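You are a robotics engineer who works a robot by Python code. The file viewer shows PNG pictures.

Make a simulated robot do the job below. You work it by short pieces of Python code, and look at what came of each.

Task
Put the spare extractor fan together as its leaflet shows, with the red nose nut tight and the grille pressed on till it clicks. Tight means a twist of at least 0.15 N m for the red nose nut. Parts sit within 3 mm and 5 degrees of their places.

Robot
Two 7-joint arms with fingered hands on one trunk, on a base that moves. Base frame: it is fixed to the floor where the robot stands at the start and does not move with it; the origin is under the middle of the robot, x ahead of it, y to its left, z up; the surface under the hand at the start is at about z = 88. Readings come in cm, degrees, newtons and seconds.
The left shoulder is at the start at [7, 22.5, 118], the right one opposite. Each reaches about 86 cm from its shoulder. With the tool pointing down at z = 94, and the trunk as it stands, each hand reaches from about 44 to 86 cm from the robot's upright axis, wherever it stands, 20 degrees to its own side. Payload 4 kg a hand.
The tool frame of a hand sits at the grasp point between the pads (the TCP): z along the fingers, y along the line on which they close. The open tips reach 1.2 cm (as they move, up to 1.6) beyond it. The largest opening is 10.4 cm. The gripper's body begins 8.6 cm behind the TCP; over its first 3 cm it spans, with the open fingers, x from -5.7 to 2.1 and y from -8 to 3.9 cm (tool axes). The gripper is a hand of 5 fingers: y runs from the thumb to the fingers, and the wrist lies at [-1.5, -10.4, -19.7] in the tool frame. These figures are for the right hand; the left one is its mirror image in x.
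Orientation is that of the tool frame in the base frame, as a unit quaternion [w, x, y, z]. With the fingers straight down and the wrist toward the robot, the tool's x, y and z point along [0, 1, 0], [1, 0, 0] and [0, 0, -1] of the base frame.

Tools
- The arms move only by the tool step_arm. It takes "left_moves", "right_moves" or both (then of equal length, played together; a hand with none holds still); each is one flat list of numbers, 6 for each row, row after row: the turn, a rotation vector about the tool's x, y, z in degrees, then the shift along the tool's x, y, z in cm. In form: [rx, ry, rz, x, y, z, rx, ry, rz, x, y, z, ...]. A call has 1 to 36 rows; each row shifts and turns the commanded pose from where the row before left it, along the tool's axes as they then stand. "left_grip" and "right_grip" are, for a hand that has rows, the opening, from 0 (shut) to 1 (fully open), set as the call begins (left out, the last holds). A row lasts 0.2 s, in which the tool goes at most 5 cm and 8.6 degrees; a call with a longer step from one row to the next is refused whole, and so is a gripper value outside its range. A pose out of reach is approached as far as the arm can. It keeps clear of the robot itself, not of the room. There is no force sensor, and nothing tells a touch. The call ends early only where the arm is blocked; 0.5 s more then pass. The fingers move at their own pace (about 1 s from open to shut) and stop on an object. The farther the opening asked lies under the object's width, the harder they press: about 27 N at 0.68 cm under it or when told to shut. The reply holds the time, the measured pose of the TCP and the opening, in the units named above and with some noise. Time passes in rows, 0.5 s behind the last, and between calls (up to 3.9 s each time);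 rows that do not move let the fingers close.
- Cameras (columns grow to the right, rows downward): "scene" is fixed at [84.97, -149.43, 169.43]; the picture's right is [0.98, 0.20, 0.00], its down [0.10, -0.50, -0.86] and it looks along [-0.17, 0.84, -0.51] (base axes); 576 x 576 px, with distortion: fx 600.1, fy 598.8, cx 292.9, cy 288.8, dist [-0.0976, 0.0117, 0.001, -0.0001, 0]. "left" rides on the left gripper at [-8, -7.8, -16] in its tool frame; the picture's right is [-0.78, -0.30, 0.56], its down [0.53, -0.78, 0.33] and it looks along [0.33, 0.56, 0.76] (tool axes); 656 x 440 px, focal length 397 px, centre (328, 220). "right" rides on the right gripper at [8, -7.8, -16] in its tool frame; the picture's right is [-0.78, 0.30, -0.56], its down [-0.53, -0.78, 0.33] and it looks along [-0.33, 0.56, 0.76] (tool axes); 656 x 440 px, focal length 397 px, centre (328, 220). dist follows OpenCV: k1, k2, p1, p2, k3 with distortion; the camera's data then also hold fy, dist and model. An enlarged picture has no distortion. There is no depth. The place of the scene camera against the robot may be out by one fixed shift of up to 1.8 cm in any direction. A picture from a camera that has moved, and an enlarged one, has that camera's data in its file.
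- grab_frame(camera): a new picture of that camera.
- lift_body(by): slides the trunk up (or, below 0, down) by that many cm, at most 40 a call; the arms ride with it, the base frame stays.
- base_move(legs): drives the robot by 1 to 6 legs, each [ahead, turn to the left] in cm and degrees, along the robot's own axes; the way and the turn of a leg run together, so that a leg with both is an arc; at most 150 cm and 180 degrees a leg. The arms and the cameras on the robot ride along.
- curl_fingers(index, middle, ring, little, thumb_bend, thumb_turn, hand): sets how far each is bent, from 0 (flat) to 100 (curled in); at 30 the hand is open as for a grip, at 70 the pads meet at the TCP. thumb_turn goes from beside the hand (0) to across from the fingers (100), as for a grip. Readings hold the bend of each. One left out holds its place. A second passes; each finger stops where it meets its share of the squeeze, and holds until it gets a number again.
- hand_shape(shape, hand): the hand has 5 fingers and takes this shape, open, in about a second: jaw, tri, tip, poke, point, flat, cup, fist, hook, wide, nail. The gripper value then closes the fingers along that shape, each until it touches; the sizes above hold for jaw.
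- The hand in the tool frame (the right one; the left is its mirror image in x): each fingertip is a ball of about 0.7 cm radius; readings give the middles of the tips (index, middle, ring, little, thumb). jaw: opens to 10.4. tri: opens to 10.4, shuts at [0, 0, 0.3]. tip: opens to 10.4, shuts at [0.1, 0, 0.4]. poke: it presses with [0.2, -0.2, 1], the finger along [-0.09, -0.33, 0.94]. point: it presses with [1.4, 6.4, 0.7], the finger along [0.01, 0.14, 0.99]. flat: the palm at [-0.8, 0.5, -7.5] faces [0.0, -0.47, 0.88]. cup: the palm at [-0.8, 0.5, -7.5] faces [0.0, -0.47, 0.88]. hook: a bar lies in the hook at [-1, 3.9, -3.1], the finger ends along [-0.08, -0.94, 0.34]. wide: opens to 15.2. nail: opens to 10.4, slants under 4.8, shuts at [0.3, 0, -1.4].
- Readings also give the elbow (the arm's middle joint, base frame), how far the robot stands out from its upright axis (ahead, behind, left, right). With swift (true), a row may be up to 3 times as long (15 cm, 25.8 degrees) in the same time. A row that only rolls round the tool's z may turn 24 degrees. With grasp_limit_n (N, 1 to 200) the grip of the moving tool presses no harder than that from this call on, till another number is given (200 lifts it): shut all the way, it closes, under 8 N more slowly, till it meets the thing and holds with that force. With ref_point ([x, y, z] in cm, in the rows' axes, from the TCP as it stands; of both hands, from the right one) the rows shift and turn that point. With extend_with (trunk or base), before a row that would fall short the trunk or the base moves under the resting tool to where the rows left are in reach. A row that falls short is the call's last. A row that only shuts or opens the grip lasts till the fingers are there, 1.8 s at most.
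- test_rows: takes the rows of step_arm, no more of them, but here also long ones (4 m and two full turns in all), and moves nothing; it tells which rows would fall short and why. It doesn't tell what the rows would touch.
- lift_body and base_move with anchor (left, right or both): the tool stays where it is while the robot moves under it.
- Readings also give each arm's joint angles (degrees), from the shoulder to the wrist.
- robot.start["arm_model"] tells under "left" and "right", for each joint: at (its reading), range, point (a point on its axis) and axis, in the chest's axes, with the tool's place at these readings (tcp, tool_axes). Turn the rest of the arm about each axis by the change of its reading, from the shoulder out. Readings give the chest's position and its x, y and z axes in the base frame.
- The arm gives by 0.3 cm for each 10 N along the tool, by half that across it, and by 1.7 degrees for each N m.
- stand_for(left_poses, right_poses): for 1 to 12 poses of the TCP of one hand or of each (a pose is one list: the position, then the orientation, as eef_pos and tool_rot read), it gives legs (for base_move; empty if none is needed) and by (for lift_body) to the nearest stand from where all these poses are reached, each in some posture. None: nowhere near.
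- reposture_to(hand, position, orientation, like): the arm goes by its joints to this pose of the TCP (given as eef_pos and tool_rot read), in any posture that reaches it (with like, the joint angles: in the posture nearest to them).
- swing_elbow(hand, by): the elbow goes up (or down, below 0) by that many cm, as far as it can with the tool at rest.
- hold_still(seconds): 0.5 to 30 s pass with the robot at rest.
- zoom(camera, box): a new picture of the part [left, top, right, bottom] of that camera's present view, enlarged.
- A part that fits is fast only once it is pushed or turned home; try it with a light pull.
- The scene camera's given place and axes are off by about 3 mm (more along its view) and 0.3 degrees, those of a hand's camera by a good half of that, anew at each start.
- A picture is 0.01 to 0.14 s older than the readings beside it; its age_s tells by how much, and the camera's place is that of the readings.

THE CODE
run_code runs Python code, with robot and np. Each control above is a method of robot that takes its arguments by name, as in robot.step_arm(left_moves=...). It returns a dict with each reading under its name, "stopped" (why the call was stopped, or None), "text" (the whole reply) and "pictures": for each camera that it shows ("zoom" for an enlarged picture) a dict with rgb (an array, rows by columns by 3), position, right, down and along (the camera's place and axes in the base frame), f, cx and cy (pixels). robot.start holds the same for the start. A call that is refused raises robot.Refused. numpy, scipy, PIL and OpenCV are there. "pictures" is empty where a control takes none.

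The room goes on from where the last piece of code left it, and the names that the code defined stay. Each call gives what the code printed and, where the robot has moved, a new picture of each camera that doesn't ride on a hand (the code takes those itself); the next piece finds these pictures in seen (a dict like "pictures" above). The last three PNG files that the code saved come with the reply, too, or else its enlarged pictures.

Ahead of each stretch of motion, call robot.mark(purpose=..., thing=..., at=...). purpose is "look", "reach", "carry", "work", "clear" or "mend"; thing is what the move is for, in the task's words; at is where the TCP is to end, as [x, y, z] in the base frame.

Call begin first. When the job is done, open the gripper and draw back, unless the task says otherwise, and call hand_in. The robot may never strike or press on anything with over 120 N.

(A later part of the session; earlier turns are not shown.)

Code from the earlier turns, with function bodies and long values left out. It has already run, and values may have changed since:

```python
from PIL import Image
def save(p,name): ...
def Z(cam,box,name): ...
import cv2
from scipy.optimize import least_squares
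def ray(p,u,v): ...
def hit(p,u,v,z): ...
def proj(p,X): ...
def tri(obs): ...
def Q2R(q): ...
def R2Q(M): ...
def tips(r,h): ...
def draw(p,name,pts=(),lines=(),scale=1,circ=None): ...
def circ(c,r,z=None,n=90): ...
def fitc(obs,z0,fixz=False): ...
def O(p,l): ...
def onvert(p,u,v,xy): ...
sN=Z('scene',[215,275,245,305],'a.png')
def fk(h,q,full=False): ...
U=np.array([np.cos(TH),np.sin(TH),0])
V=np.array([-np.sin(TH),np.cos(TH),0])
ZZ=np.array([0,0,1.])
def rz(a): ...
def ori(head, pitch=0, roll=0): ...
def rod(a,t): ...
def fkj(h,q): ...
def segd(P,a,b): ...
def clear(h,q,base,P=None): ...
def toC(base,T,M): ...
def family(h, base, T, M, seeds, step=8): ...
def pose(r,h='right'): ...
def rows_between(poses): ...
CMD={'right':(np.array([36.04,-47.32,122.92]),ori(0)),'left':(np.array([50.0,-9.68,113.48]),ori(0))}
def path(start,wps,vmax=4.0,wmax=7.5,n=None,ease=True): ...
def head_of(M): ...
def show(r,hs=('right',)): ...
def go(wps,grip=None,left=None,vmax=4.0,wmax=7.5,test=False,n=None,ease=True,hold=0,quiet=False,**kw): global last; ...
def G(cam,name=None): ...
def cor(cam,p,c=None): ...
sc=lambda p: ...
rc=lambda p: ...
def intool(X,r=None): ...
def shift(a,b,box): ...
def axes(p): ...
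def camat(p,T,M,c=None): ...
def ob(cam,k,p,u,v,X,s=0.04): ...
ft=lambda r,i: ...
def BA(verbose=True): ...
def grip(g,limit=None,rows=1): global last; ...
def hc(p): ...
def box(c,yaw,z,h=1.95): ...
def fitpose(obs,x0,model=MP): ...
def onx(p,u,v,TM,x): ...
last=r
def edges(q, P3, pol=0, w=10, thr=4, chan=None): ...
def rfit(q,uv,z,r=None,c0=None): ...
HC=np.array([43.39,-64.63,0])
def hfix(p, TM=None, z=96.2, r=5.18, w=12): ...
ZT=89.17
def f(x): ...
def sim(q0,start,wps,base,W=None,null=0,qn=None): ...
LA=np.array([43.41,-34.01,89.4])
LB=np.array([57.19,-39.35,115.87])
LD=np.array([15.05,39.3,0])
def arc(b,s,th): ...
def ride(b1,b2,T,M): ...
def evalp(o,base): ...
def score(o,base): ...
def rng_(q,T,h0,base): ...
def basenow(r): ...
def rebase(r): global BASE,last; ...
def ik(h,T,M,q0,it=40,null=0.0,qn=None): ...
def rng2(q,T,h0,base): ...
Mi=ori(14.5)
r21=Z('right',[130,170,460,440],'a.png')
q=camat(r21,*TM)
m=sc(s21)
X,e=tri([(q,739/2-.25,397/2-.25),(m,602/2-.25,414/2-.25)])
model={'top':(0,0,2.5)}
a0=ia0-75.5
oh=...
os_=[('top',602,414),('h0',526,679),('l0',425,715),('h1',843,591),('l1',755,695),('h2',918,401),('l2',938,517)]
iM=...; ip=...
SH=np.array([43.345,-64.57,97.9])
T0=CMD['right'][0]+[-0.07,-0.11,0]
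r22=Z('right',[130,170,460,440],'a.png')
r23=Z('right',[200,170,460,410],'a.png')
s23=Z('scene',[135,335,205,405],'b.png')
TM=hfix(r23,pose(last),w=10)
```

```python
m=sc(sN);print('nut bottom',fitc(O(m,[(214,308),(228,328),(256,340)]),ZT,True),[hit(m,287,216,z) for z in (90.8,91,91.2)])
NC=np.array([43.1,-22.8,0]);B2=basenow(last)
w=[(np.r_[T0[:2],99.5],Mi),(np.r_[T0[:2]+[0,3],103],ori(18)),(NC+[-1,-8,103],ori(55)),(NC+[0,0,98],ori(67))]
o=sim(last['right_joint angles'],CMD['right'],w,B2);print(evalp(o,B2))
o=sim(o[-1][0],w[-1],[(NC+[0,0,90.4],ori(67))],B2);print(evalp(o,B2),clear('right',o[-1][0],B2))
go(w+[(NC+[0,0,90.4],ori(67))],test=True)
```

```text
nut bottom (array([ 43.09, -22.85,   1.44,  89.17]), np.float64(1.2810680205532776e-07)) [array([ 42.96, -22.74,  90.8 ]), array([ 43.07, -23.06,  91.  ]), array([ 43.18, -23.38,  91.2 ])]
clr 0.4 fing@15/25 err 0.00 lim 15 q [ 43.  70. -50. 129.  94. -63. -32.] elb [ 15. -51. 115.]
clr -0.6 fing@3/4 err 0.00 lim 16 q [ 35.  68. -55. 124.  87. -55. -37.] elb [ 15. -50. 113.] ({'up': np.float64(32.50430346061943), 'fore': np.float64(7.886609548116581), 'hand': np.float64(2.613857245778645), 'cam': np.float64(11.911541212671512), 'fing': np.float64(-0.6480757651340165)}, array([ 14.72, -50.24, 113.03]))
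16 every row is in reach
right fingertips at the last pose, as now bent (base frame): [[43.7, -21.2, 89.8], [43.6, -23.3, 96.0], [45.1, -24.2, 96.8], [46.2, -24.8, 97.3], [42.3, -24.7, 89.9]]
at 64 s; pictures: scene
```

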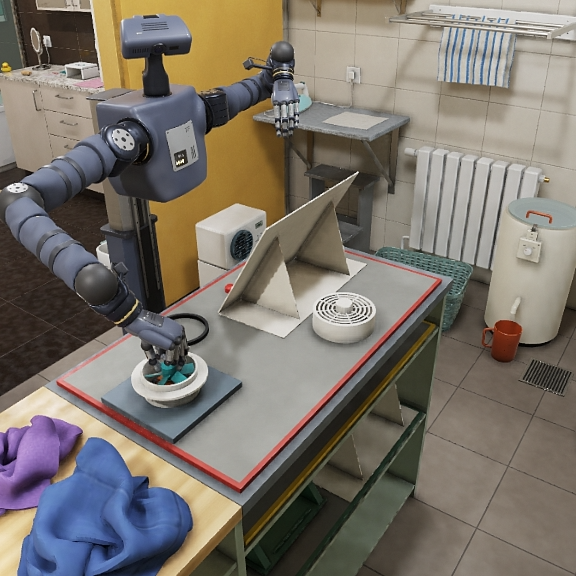

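```python
LPf=np.array([LA+(LB-LA)*s+LD*t for s in np.linspace(0,1,60) for t in np.linspace(0,1,80)])
def handpts(y):
    return np.array([[0,-y,.3,.9],[0,-y-.7,-1.9,1.2],[0,-4.2,-5.3,1.3],[.7,y,.4,.7],[.7,y+.7,-1.3,1.1],[.7,y+1.3,-3.8,1.2],[-.9,y,.4,.7],[-1,y+1.6,-.7,1.1],[-1.1,y+2.5,-3.7,1.2],[-2.7,2.3,-3.4,1.2],[-4.1,1.3,-4.4,1.2],[-4.2,1.8,-8,1.5],[-4.2,-2,-10.5,1.8],[-1.1,3.5,-8.3,1.3],[8,-7.8,-17,2.5]])
def hclear(poses,y,P=LPf):
    H=handpts(y);return [round(float((np.linalg.norm((T+H[:,:3]@M.T)[:,None]-P[None],axis=2).min(1)-H[:,3]).min()),1) for T,M in poses]
uv=lambda u,v,z:u*U+v*V+z*ZZ
w=[(np.r_[T0[:2],99.5],Mi),(np.r_[T0[:2]+[-0.5,2],102.5],ori(18)),(uv(49.5,-18,101),ori(52)),(NC+[0,0,97],ori(67))]
print(hclear(path(CMD['right'],w+[(NC+[0,0,90.4],ori(67))]),3.2),hclear([w[-1]],5.9))
robot.mark(purpose='clear',thing='impeller',at=[43.3,-64.7,102])
r=go(w[:1],grip=0.42,ease=False,n=2,quiet=True)
robot.mark(purpose='reach',thing='red nose nut',at=[43.1,-22.8,90.4])
r=go(w[1:])
r=robot.hand_shape(shape='tri',hand='right');last=r;show(r)
r24=Z('right',[150,200,400,430],'a.png');s24=Z('scene',[135,335,205,405],'b.png')
draw(hc(r24),'a.png',[NC+[0,0,90.9]],[circ(NC,1.44,ZT),circ(NC,1.44,ZT+1.25)],scale=1.5)
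draw(sc(s24),'b.png',[HC+[0,0,96.86],SH],[circ(HC,1.5,96.86),circ(HC,5.18,96.2)],scale=1.5)
```

```text
[25.3, 25.0, 23.3, 20.6, 17.5, 14.3, 10.7, 7.7, 5.8, 5.6, 6.6, 6.5, 5.9, 5.1, 3.9, 2.4, 1.6] [4.8]
t 68.2 stopped None
right [ 42.89 -22.56  96.6 ] head 67.27 zaxis [-0.001, -0.004, -1.0] dev [-0.21  0.24 -0.4 ] [-0.22  0.05  0.27] open 4.27
  q [41.5, 69.8, -50.9, 128.9, 92.1, -61.4, -32.1] elbow [15.09, -50.71, 115.34]
  tips [[-0.01, 2.89, 0.4], [-0.92, -0.37, -4.68], [-2.51, -0.73, -5.55], [-3.63, -0.85, -6.21], [0.04, -3.04, 0.17]] bend [53.0, 93.0, 95.0, 96.0, 53.0, 100.0]
t 69.1 stopped None
right [ 42.88 -22.57  96.61] head 67.27 zaxis [0.002, -0.002, -1.0] dev [-0.22  0.23 -0.39] [-0.14 -0.09  0.27] open 9.53
  q [41.4, 69.9, -50.9, 128.9, 92.2, -61.2, -32.2] elbow [14.8, -50.99, 114.86]
  tips [[0.72, 5.63, 0.43], [-0.82, 5.23, 0.36], [-2.51, -0.73, -5.55], [-3.63, -0.85, -6.21], [-0.05, -5.84, 0.18]] bend [32.0, 34.0, 95.0, 96.0, 34.0, 98.0]
at 69 s; pictures: scene, a.png, b.png
```

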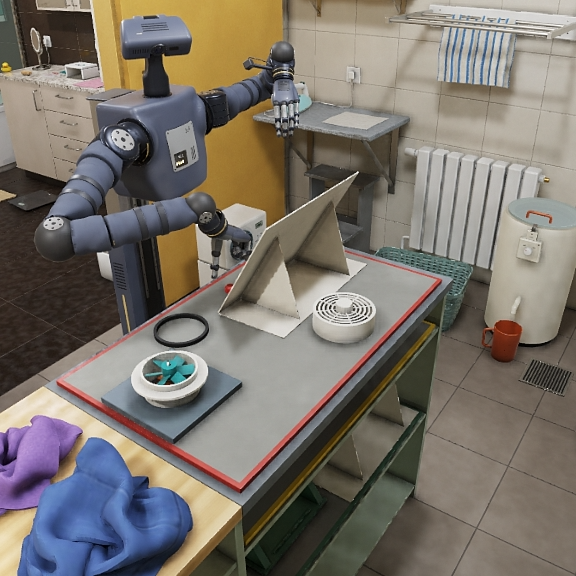

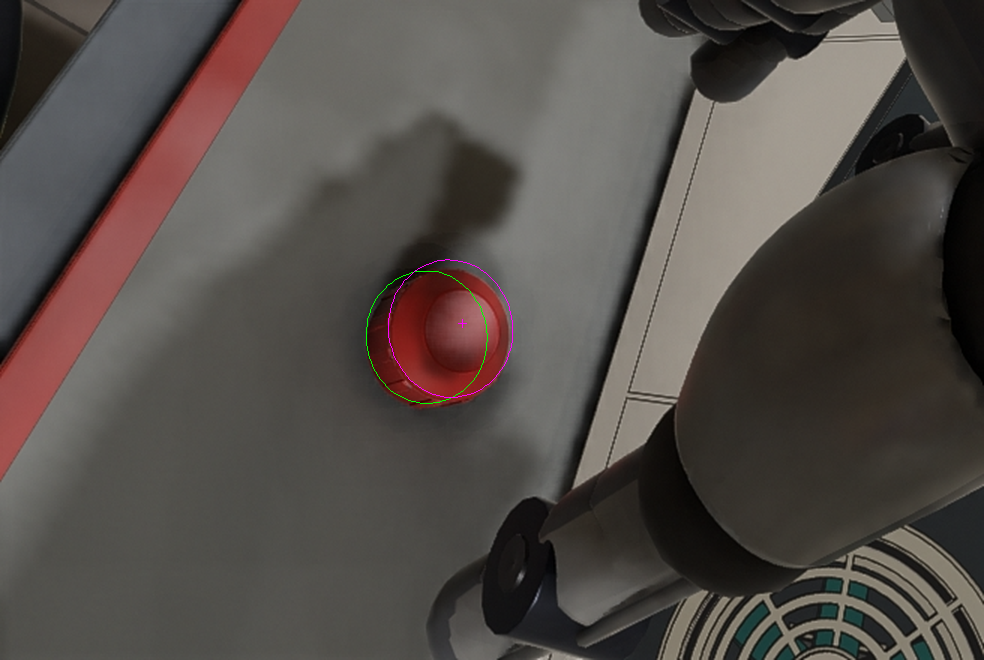

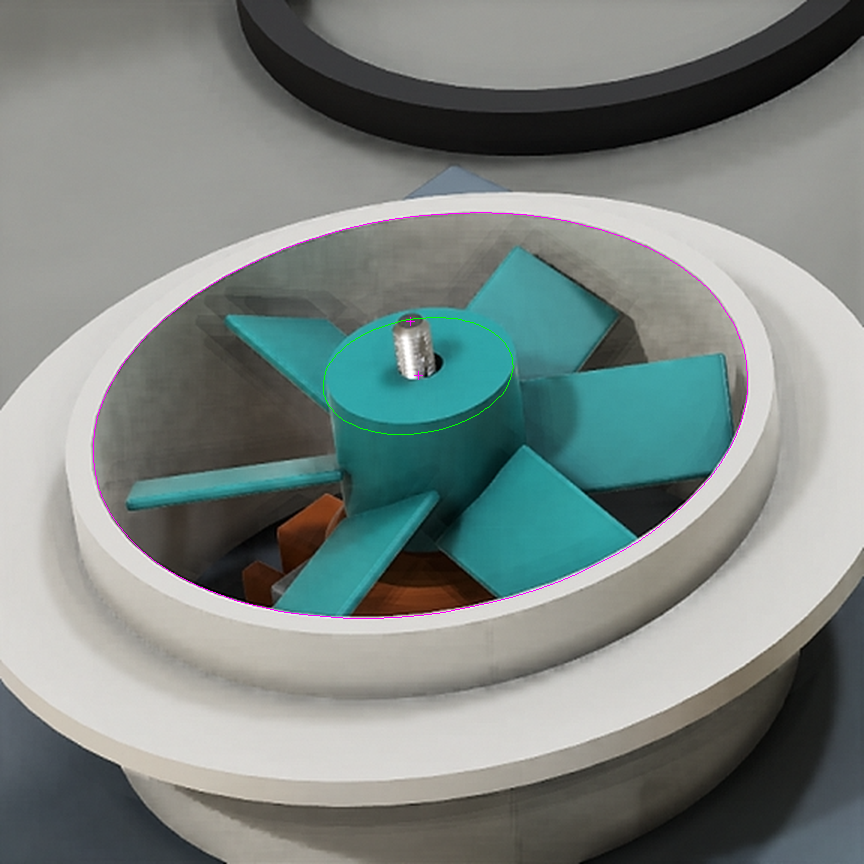

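```python
r24b=Z('right',[230,285,310,355],'a.png');sN=Z('scene',[215,275,245,305],'b.png')
q=camat(r24,*pose(last))
print(tri([(q,462/1.5,331/1.5),(sc(sN),287,216)]))
for z in (90.8,91.0): print(z,hit(q,462/1.5,331/1.5,z))
q=camat(r24b,*pose(last))
draw(q,'a.png',[NC+[0,0,90.9]],[circ(NC,1.44,ZT),circ(NC,1.44,ZT+1.25)],scale=1.5)
```

```text
(array([ 42.88, -22.72,  90.72]), [0.0909961619640026, 0.09099616196399606])
90.8 [ 42.76 -22.79  90.8 ]
91.0 [ 42.66 -22.83  91.  ]
at 72 s; pictures: b.png, a.png
```

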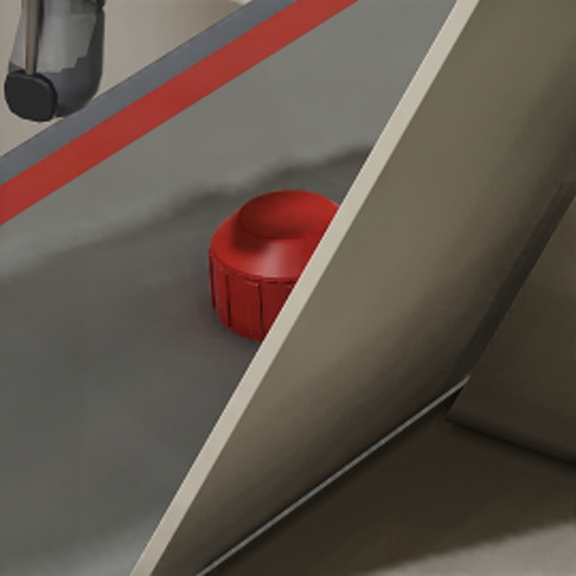

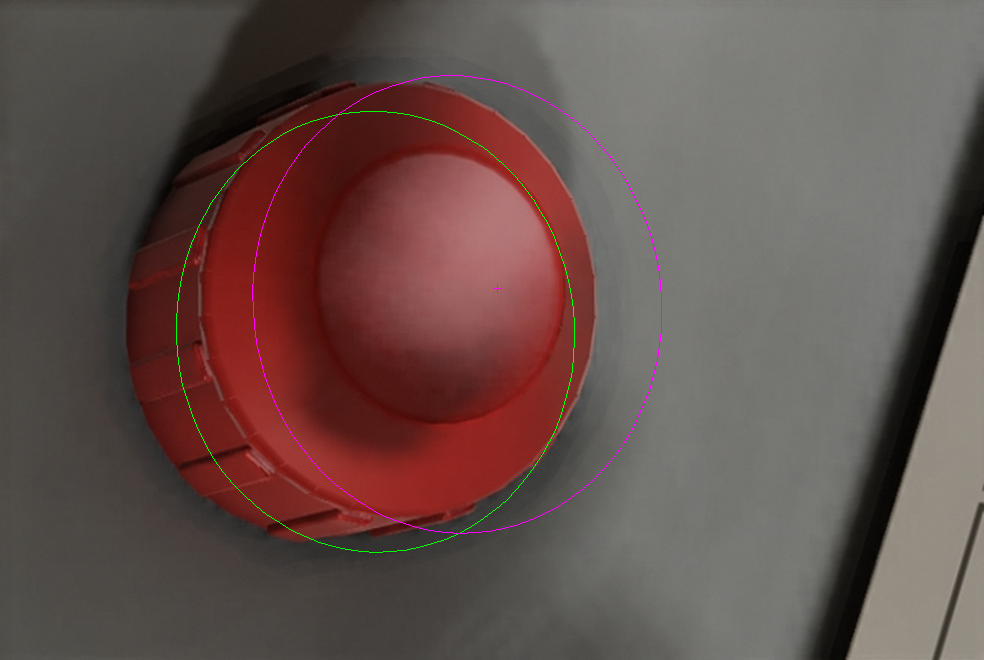

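```python
Mn=ori(67);NC=np.array([42.74,-22.80,0])
dev=pose(last)[0]-CMD['right'][0]
tg=NC+[0,0,90.5]-Mn@[-0.05,0,0]-dev;print(tg)
r=go([(np.r_[tg[:2],94],Mn),(tg,Mn)],grip=0.43,vmax=1.6)
r25=Z('right',[220,190,440,400],'a.png');s25=Z('scene',[200,255,255,310],'b.png')
q=camat(r25,*pose(last))
draw(q,'a.png',[NC+[0,0,90.85]],[circ(NC,1.41,ZT),circ(NC,1.39,ZT+1.2)],scale=1.5)
draw(sc(s25),'b.png',tips(last,'right')[[4]],circ=0.85,scale=1.5)
```

```text
[ 42.91 -23.01  90.89]
t 75.5 stopped None
right [ 42.83 -22.96  90.54] head 67.27 zaxis [0.002, -0.002, -1.0] dev [-0.08  0.05 -0.35] [-0.14 -0.09  0.27] open 4.41
  q [34.8, 68.4, -54.5, 124.6, 87.0, -55.0, -37.6] elbow [14.82, -50.24, 113.34]
  tips [[0.85, 2.86, 0.39], [-0.89, 2.9, 0.41], [-2.51, -0.73, -5.55], [-3.63, -0.85, -6.21], [0.06, -2.86, 0.32]] bend [53.0, 53.0, 95.0, 96.0, 53.0, 100.0]
at 75 s; pictures: scene, a.png, b.png
```

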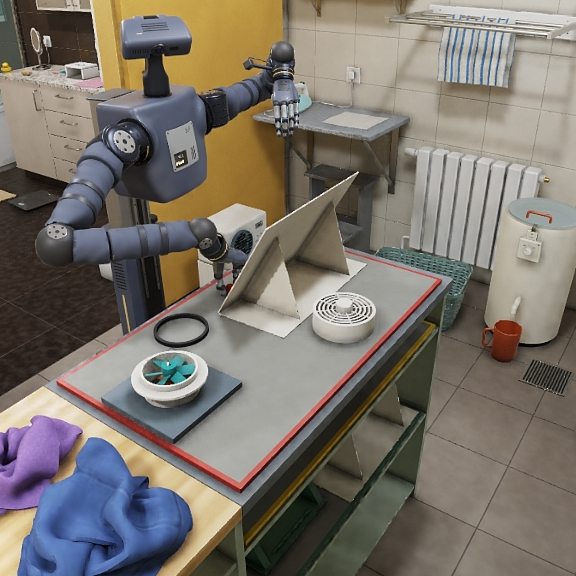

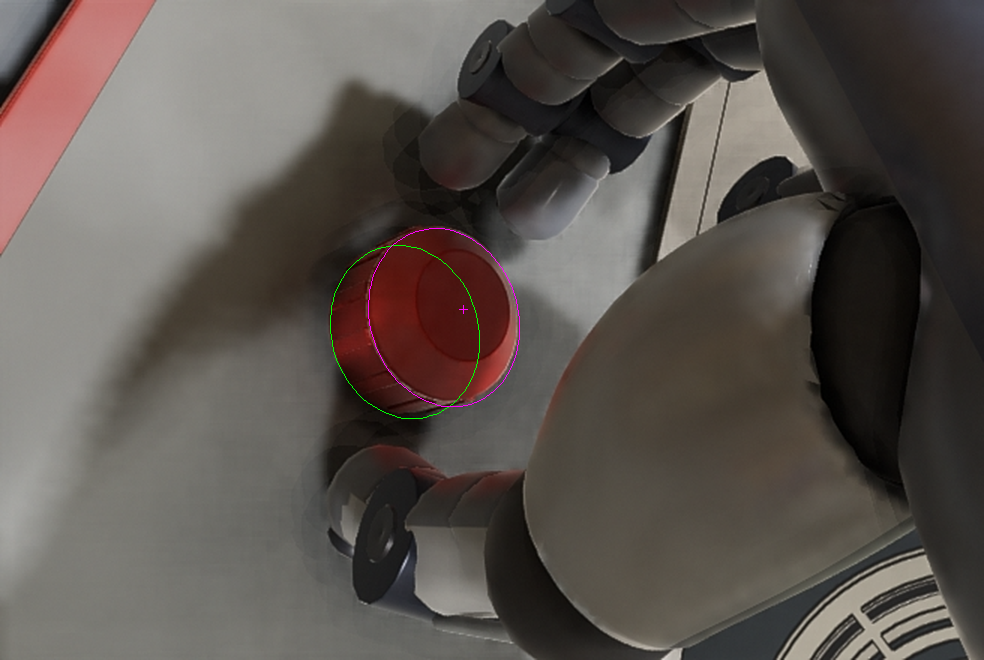

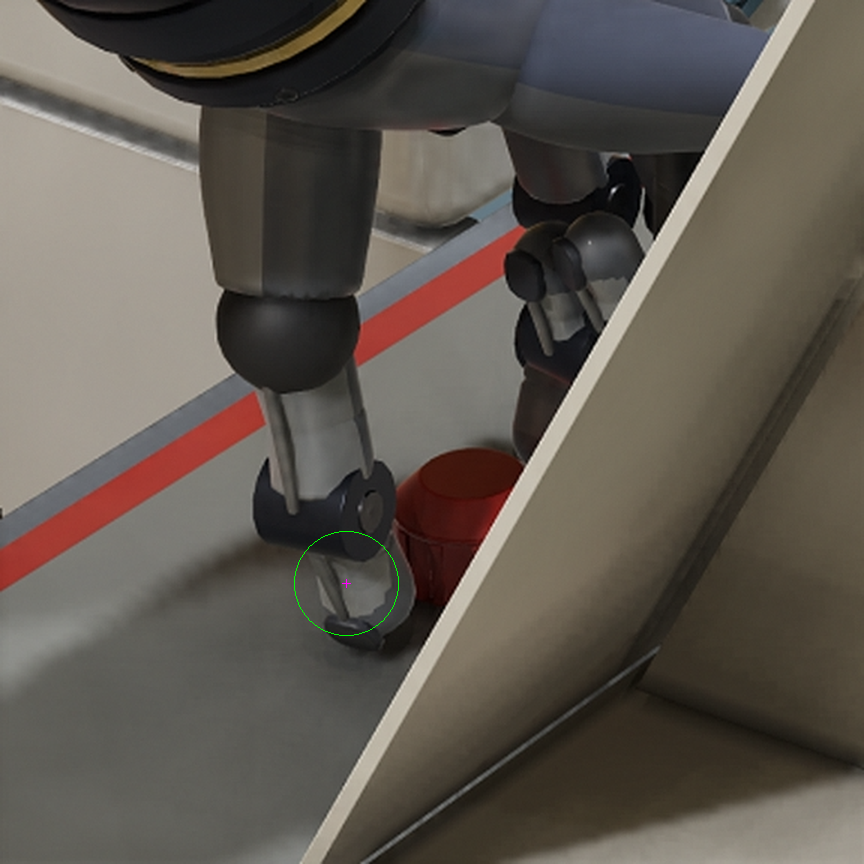

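```python
r=go([(tg+[-0.03,0.08,-0.15],Mn)],n=1,ease=False,grip=0.0,grasp_limit_n=10,hold=4)
r26=Z('right',[220,190,440,400],'a.png');s26=Z('scene',[200,255,255,310],'b.png')
q=camat(r26,*pose(last))
draw(q,'a.png',[NC+[0,0,90.85]],[circ(NC,1.41,ZT),circ(NC,1.39,ZT+1.2)],scale=1.5)
```

```text
t 77.0 stopped None
right [ 42.95 -23.14  90.52] head 67.27 zaxis [0.002, -0.002, -1.0] dev [ 0.07 -0.21 -0.22] [-0.14 -0.09  0.27] open 2.02
  q [34.6, 68.5, -54.6, 124.6, 86.8, -54.8, -37.6] elbow [14.37, -50.42, 113.21]
  tips [[0.9, 1.66, 0.39], [-0.84, 1.39, 0.4], [-2.56, -0.69, -5.71], [-3.64, -0.76, -6.34], [0.01, -1.87, 0.29]] bend [63.0, 65.0, 96.0, 98.0, 61.0, 100.0]
at 77 s; pictures: scene, b.png, a.png
```

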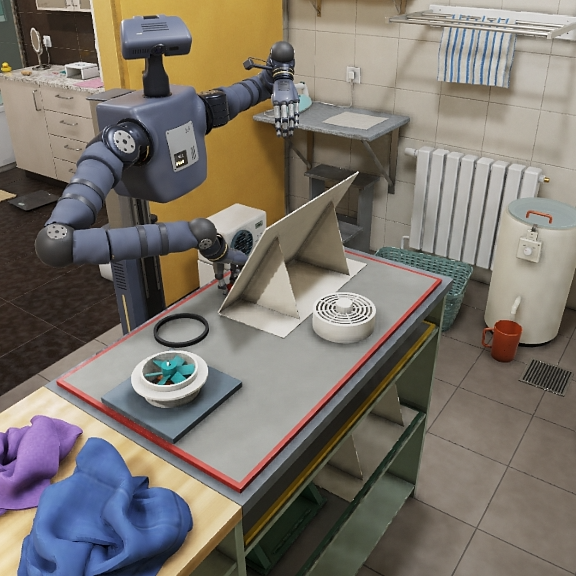

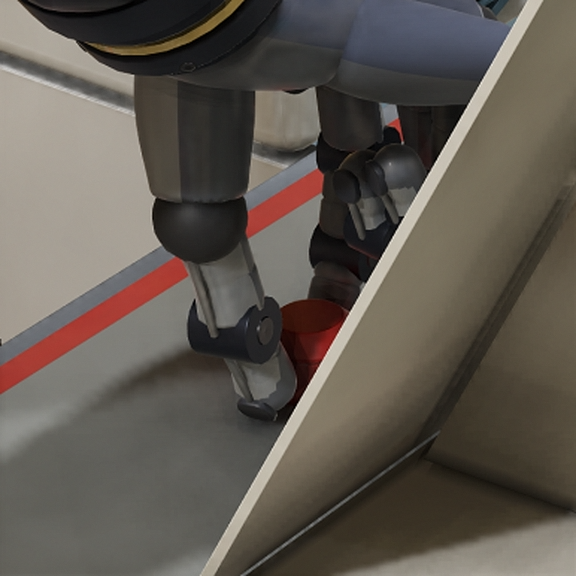

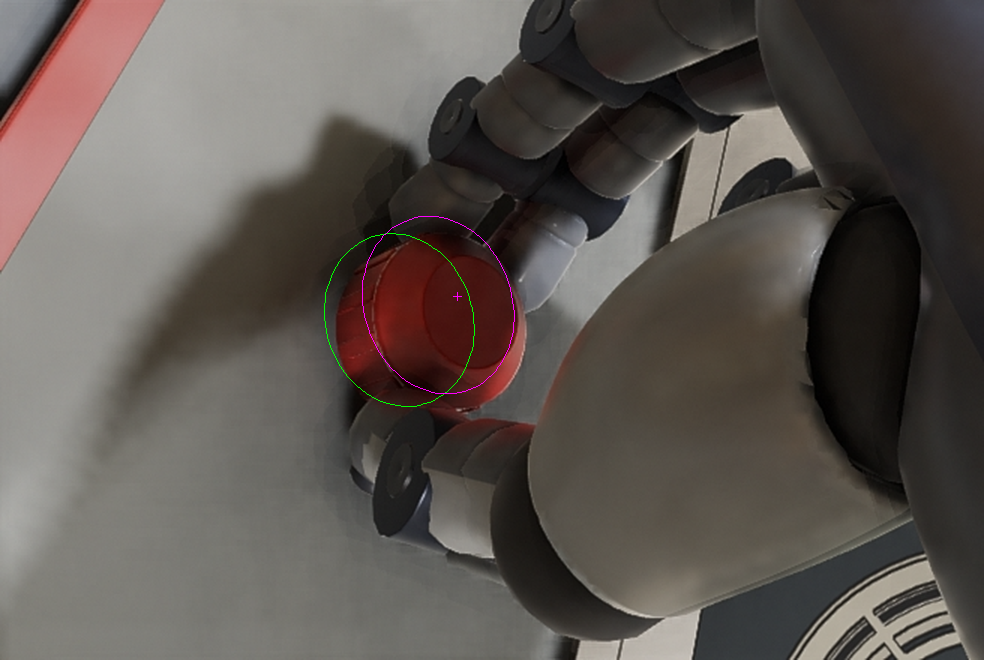

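```python
r26b=Z('right',[275,255,365,335],'c.png')
robot.mark(purpose='carry',thing='red nose nut',at=[43.35,-64.57,99.0])
w=[(np.r_[tg[:2]+[-0.5,0.1],95],Mn),(uv(49.5,-18,101),ori(64)),(np.r_[SH[:2]+[-0.6,4],103],ori(62)),(np.r_[SH[:2],100.3],ori(62))]
print(hclear(path(CMD['right'],w),1.8));print(evalp(sim(last['right_joint angles'],CMD['right'],w,B2),B2))
r=go(w)
r27=Z('right',[170,170,460,420],'a.png');s27=Z('scene',[135,325,205,395],'b.png');r27b=Z('right',[275,255,365,335],'c.png')
Image.open('a.png').resize((1312,880),Image.LANCZOS).save('a.png');Image.open('b.png').resize((1152,1152),Image.LANCZOS).save('b.png')
print(shift(r26b,r27b,[150,80,480,380]))
```

```text
[1.9, 3.2, 5.0, 6.2, 6.7, 6.6, 6.8, 7.4, 9.0, 11.2, 14.0, 17.1, 20.1, 22.4, 23.5]
clr 0.8 fing@0/25 err 0.01 lim 10 q [  62.   66.  -42.   39.  102. -105. -102.] elb [ 20. -51. 118.]
t 80.8 stopped None
right [ 43.44 -64.68 100.17] head 61.98 zaxis [0.001, -0.002, -1.0] dev [ 0.09 -0.11 -0.13] [-0.14 -0.08 -0.02] open 1.85
  q [62.2, 65.7, -42.7, 39.3, 102.4, -104.2, -101.6] elbow [19.81, -51.24, 118.25]
  tips [[0.98, 1.42, 0.3], [-0.84, 1.39, 0.4], [-2.5, -0.48, -6.47], [-3.65, -0.61, -7.1], [0.01, -1.87, 0.29]] bend [64.0, 65.0, 100.0, 100.0, 61.0, 100.0]
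((1.950025921624814, -3.6918877306081583), 0.45178633343731917)
at 81 s; pictures: scene, c.png, a.png, b.png
```

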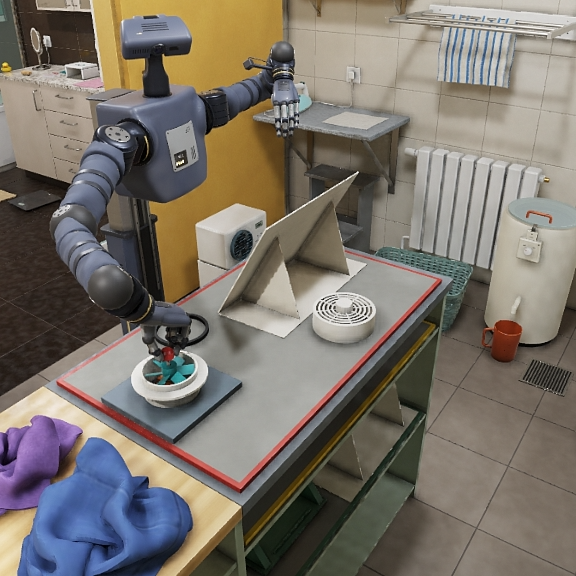

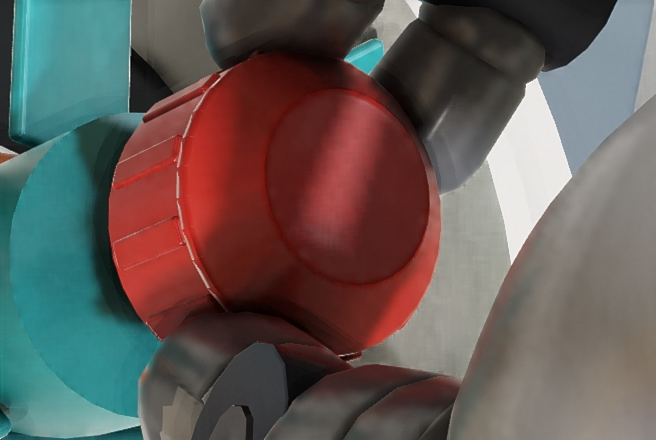

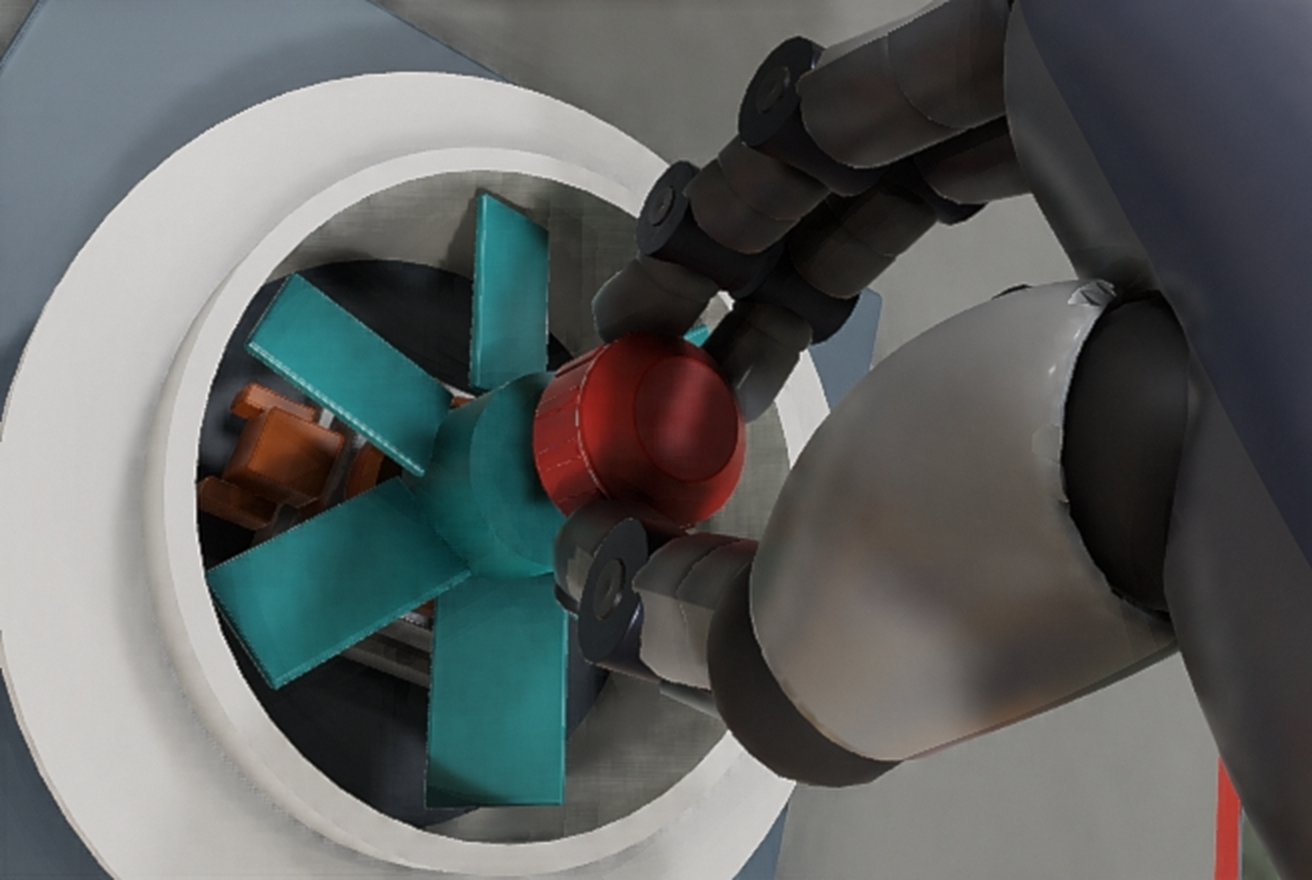

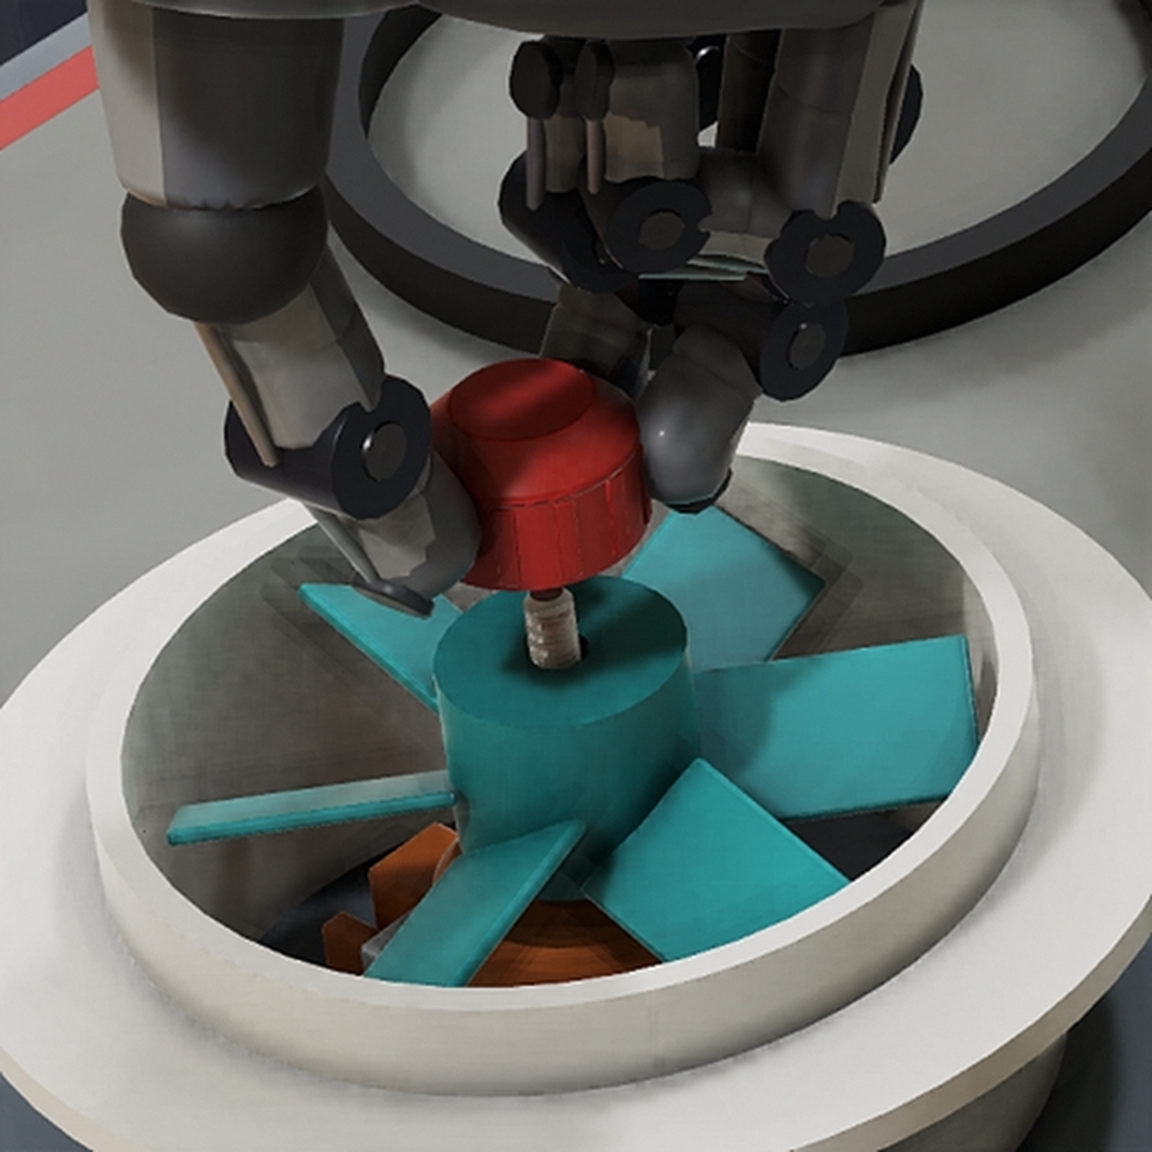

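```python
def rays(q,uv):
    R_=[ray(q,u,v) for u,v in uv];return R_[0][0],np.array([d for _,d in R_])
def fitcirc(obs,x0,dims,free=(),tiltprior=None):
    # obs: (camera, key, pixels); dims: key->[r,h]; body origin x[:3], tilt x[3:5]
    RR=[(k,)+rays(q,uv) for q,k,uv in obs];keys=list(free)
    def f(x):
        D={k:list(v) for k,v in dims.items()}
        for i,(k,j) in enumerate(keys): D[k][j]=x[5+i]
        a=np.array([x[3],x[4],1]);a/=np.linalg.norm(a);r=[]
        for k,o,d in RR:
            c=x[:3]+a*D[k][1];t=((c-o)@a)/(d@a);P=o+d*t[:,None];r.append(np.linalg.norm(P-c,axis=1)-D[k][0])
        if tiltprior: r.append(x[3:5]/tiltprior*0.02)
        return np.concatenate(r)
    s=least_squares(f,np.r_[x0,0,0,[dims[k][j] for k,j in keys]],loss='soft_l1',f_scale=0.03)
    print('pos',s.x[:3],'tilt',np.round(s.x[3:5],3).tolist(),'dims',s.x[5:],'rms',round(float(np.sqrt(np.mean(s.fun**2))),3));return s.x
TM=hfix(r27,pose(last),w=10);q=camat(r27b,*TM);m=sc(s27);h2=lambda l:[(u/2-.25,v/2-.25) for u,v in l]
ND=dict(top=[0.85,1.7],sh=[1.39,1.2],bot=[1.40,0])
x=fitcirc([(q,'top',[(266,180),(335,88),(430,200),(360,284),(290,250),(400,118)]),(q,'sh',[(178,185),(200,105),(220,73),(195,265),(225,310),(440,215),(405,325)]),(q,'bot',[(109,215),(120,155),(122,285),(150,330)]),
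 (m,'top',h2([(448,405),(522,360),(595,392),(520,440)])),(m,'sh',h2([(540,500),(600,480),(640,445),(485,503)])),(m,'bot',h2([(520,589),(590,577),(635,545),(475,584)]))],[43.4,-64.6,98.9],ND,free=[('top',0),('top',1),('sh',0),('sh',1)])
print('in tool',(x[:3]-TM[0])@TM[1],'shaft',hit(m,547/2,594/2,97.9))
qq=camat(r27,*TM)
xh=fitcirc([(qq,'t',h2([(470,470),(485,410),(520,378),(480,520),(520,560)])),(m,'t',h2([(435,660),(550,727),(687,635),(640,580),(480,600),(640,702)]))],[43.4,-64.6,97],dict(t=[1.5,0]),tiltprior=0.005)
for hh in (-120,-150,-180,-200):
    Tq=np.r_[SH[:2],99.0];ws=[(Tq,ori(62))]+[(Tq,ori(a)) for a in np.linspace(62,hh,24)[1:]]
    print(hh,robot.test_rows(right_moves=rows_between([CMD['right']]+ws))['text'].split('\n')[0])
```

```text
rim fit [ 43.45 -64.6    5.24] 0.56 121 hand offset [ 0.18 -0.06 -0.13]
pos [ 43.41 -64.59  99.03] tilt [-0.01, 0.016] dims [0.85 1.76 1.36 1.21] rms 0.024
in tool [ 0.13 -0.01  1.14] shaft [ 43.38 -64.61  97.9 ]
pos [ 43.45 -64.58  97.07] tilt [-0.002, -0.002] dims [] rms 0.019
-120 every row is in reach
-150 every row is in reach
-180 every row is in reach
-200 every row is in reach
at 81 s; pictures: scene
```

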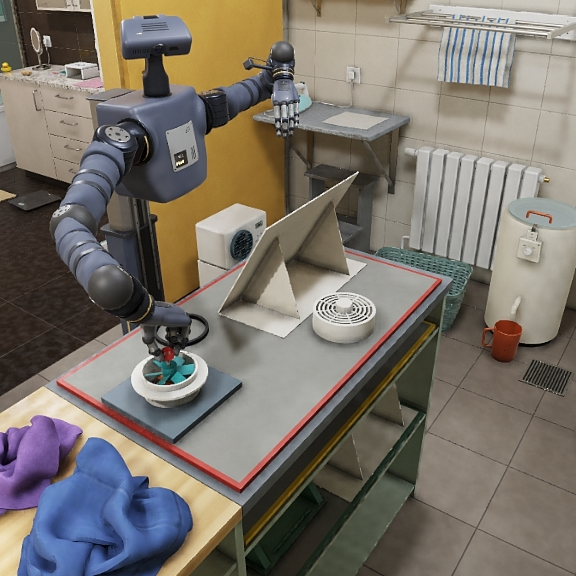

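```python
Tn=CMD['right'][0]+[-0.04,0,0];Mn=ori(62)
r=go([(Tn+[0,0,-0.8],Mn),(Tn+[0,0,-1.65],Mn)],vmax=0.5)
def nutlook(tag=''):
    global rN,sN_,rNb
    rN=Z('right',[170,170,460,420],'c.png');sN_=Z('scene',[145,340,195,390],'b.png');rNb=Z('right',[275,255,365,335],'a.png')
    z=nutz()
    return z
def nutz():
    m=sc(sN_);im=np.asarray(sN_['rgb'],float);red=(im[...,0]>1.9*im[...,1]+8)&(im[...,0]>1.9*im[...,2]+8)&(im[...,1]<im[...,2]*1.35+6)
    n,lab,stt,_=cv2.connectedComponentsWithStats(red.astype(np.uint8));k=1+np.argmax(stt[1:,4]);ys,xs=np.nonzero(lab==k)
    return xs.min(),xs.max(),ys.min(),ys.max()
print(nutlook())
draw(sc(sN_),'b.png',[],[circ(SH,1.39,97.5),circ(SH,0.85,97.5+1.76),circ(HC+[.06,.05,0],1.5,97.05)],scale=1.5)
```

```text
t 82.3 stopped None
right [ 43.28 -64.62  98.57] head 61.98 zaxis [0.001, -0.002, -1.0] dev [-0.02 -0.05 -0.08] [-0.14 -0.08 -0.02] open 1.81
  q [59.8, 65.7, -42.2, 39.2, 103.1, -102.8, -102.8] elbow [19.44, -50.97, 117.56]
  tips [[0.98, 1.42, 0.3], [-0.84, 1.39, 0.4], [-2.5, -0.48, -6.47], [-3.65, -0.61, -7.1], [0.01, -1.87, 0.29]] bend [64.0, 65.0, 100.0, 100.0, 61.0, 100.0]
(np.int64(191), np.int64(340), np.int64(152), np.int64(316))
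at 82 s; pictures: scene, c.png, a.png, b.png
```

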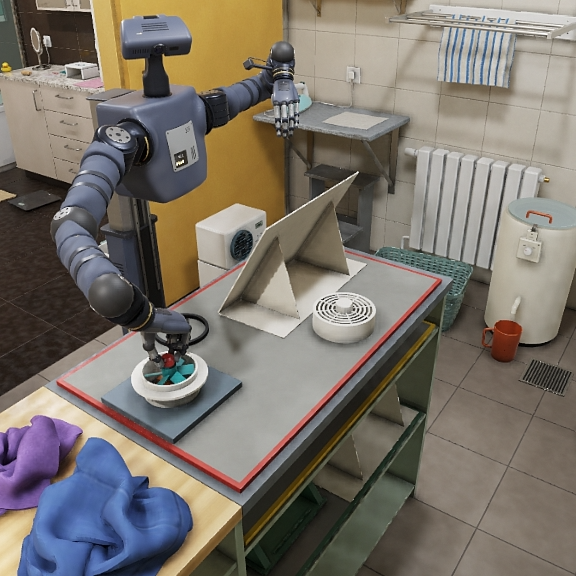

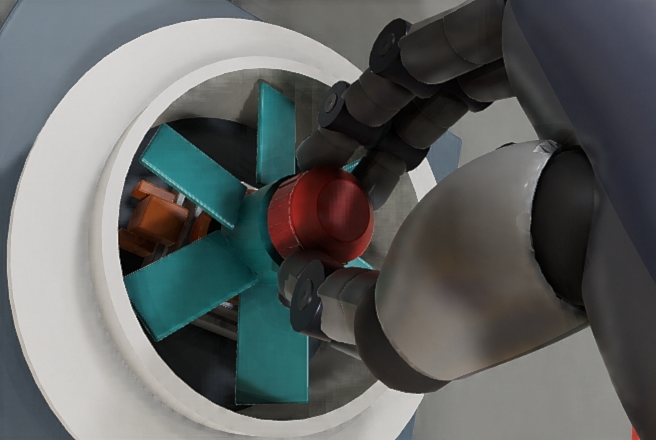

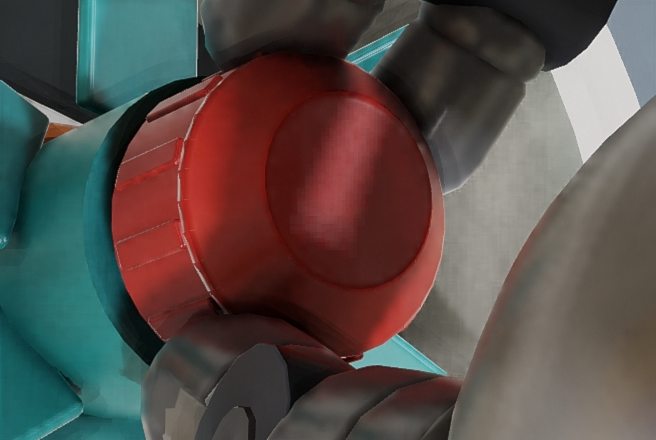

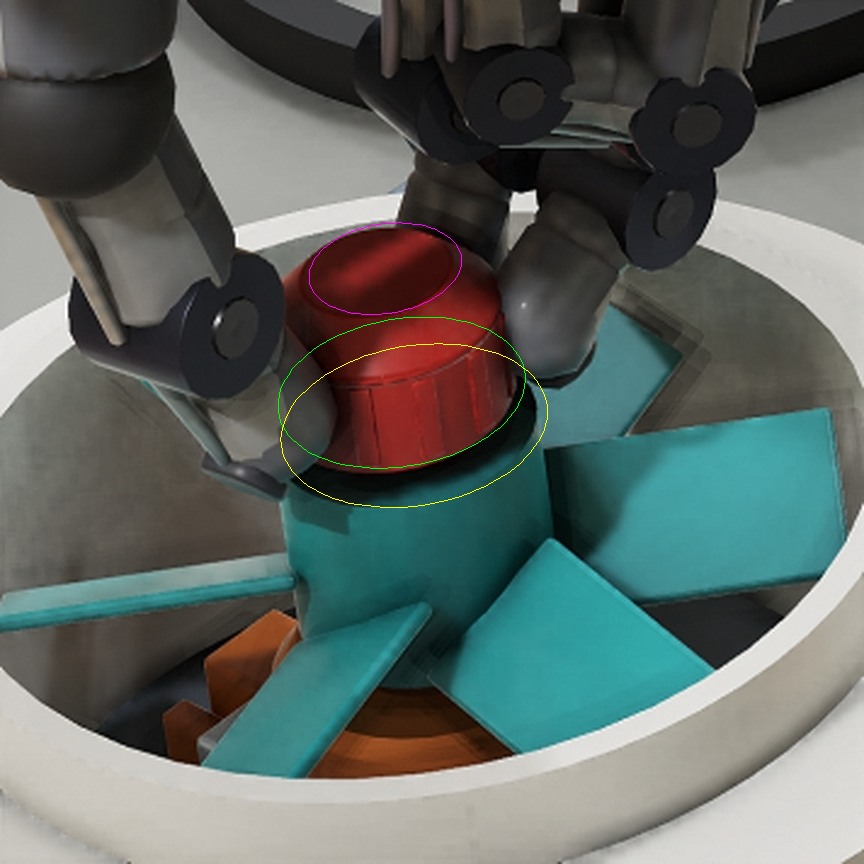

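```python
robot.mark(purpose='work',thing='red nose nut',at=[43.35,-64.57,98.2])
r=go([(Tn+[0.04,0,-2.05],Mn)],n=2,ease=False)
print(nutlook())
draw(sc(sN_),'b.png',[],[circ(SH,1.39,97.3),circ(SH,0.85,97.3+1.76),circ(HC+[.0,.05,0],1.5,97.05)],scale=1.5)
```

```text
t 83.1 stopped None
right [ 43.29 -64.6   98.56] head 61.98 zaxis [0.003, -0.003, -1.0] dev [-0.05 -0.03  0.31] [-0.17 -0.19 -0.02] open 1.83
  q [60.0, 65.2, -42.2, 38.3, 102.7, -102.7, -103.4] elbow [19.49, -50.88, 117.65]
  tips [[0.98, 1.42, 0.3], [-0.84, 1.39, 0.4], [-2.5, -0.48, -6.47], [-3.65, -0.61, -7.1], [0.01, -1.87, 0.29]] bend [64.0, 65.0, 100.0, 100.0, 62.0, 100.0]
(np.int64(191), np.int64(342), np.int64(154), np.int64(318))
at 83 s; pictures: scene, c.png, a.png, b.png
```

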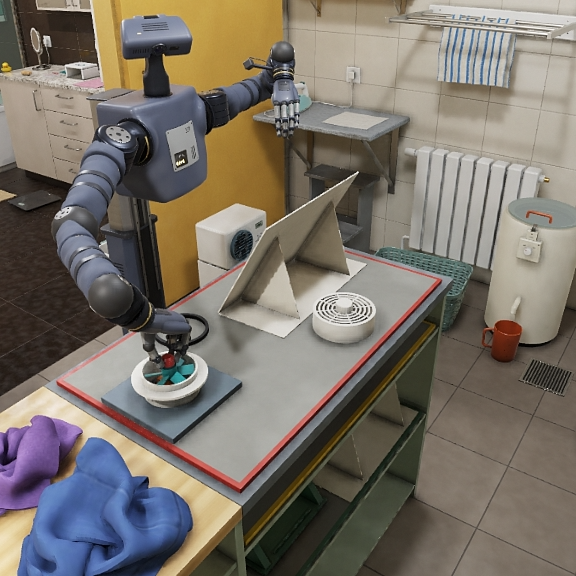

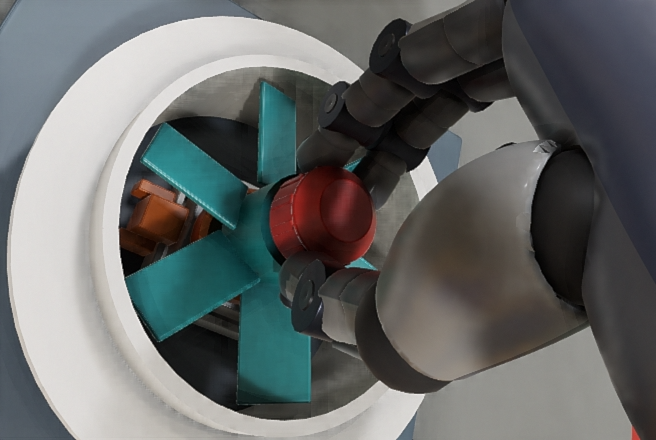

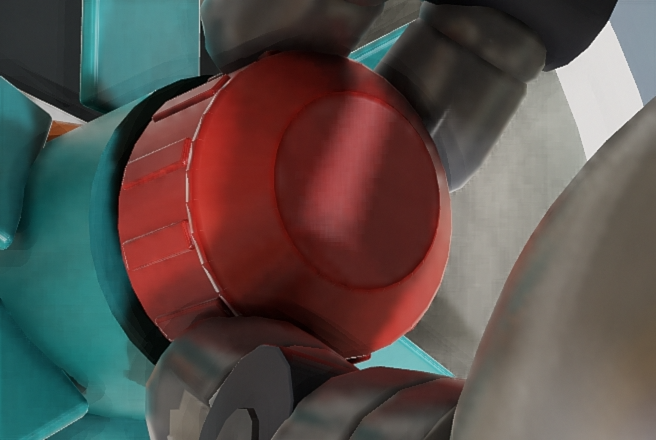

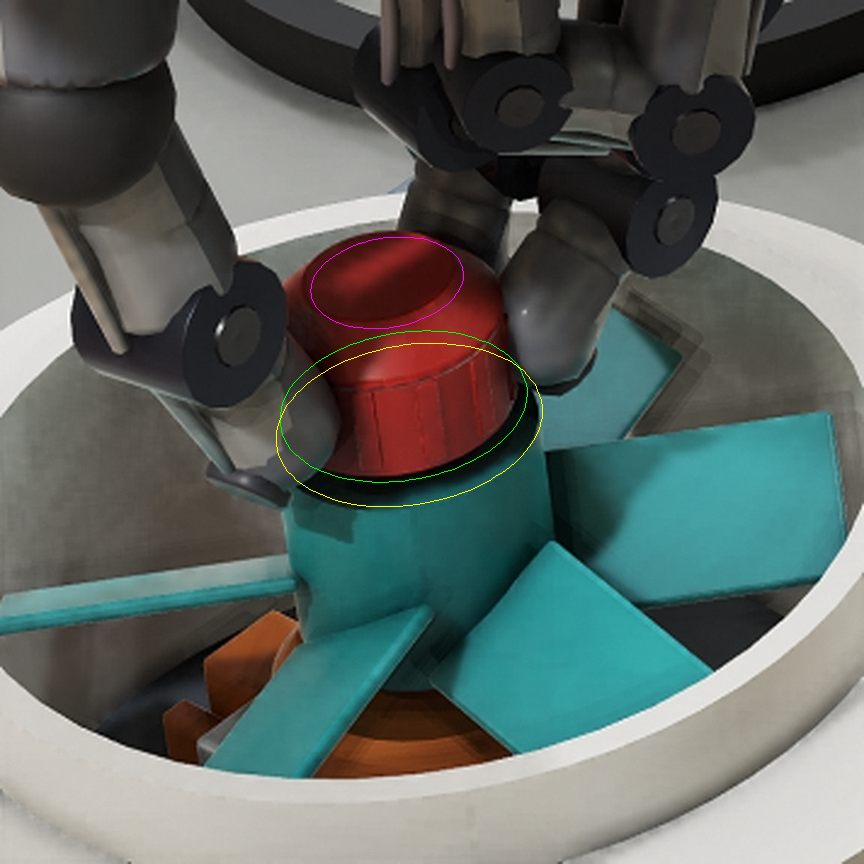

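```python
def turn(deg,step=16,dz=0,grip=None,pre=0,quiet=False,**kw):
    # deg>0: clockwise seen from above; pure rolls about the tool's z
    global last
    N=int(np.ceil(abs(deg)/step))+1;w=np.ones(N)
    if N>=3: w[0]=0.55;w[-1]=0.45
    w=w/w.sum()*deg
    rows=[0.]*6*pre
    if dz: rows+=[0,0,0,0,0,float(dz)]
    for a in w: rows+=[0,0,float(a),0,0,0]
    if grip is not None: kw['right_grip']=grip
    r=robot.step_arm(right_moves=rows,**kw);last=r
    T,M=CMD['right'];CMD['right']=(T+M[:,2]*dz,M@rz(deg))
    if not quiet or r['stopped']: show(r)
    if r['stopped']: print(r['text'])
    return r
r=turn(120)
print(nutlook())
draw(sc(sN_),'b.png',[],[circ(SH,1.39,97.3),circ(SH,0.85,97.3+1.76),circ(HC+[.0,.05,0],1.5,97.05)],scale=1.5)
```

```text
t 85.3 stopped None
right [ 43.25 -64.88  98.44] head -57.73 zaxis [0.006, -0.007, -1.0] dev [-0.09 -0.31  0.19] [-0.38 -0.35  0.27] open 1.84
  q [25.2, 92.8, -37.9, 99.2, 55.7, -56.8, 65.9] elbow [6.54, -51.65, 125.28]
  tips [[0.73, 1.42, 0.4], [-0.76, 1.21, 0.41], [-2.56, -0.4, -6.61], [-3.65, -0.61, -7.1], [0.01, -1.87, 0.29]] bend [65.0, 66.0, 100.0, 100.0, 61.0, 100.0]
(np.int64(279), np.int64(289), np.int64(164), np.int64(190))
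at 85 s; pictures: scene, c.png, a.png, b.png
```

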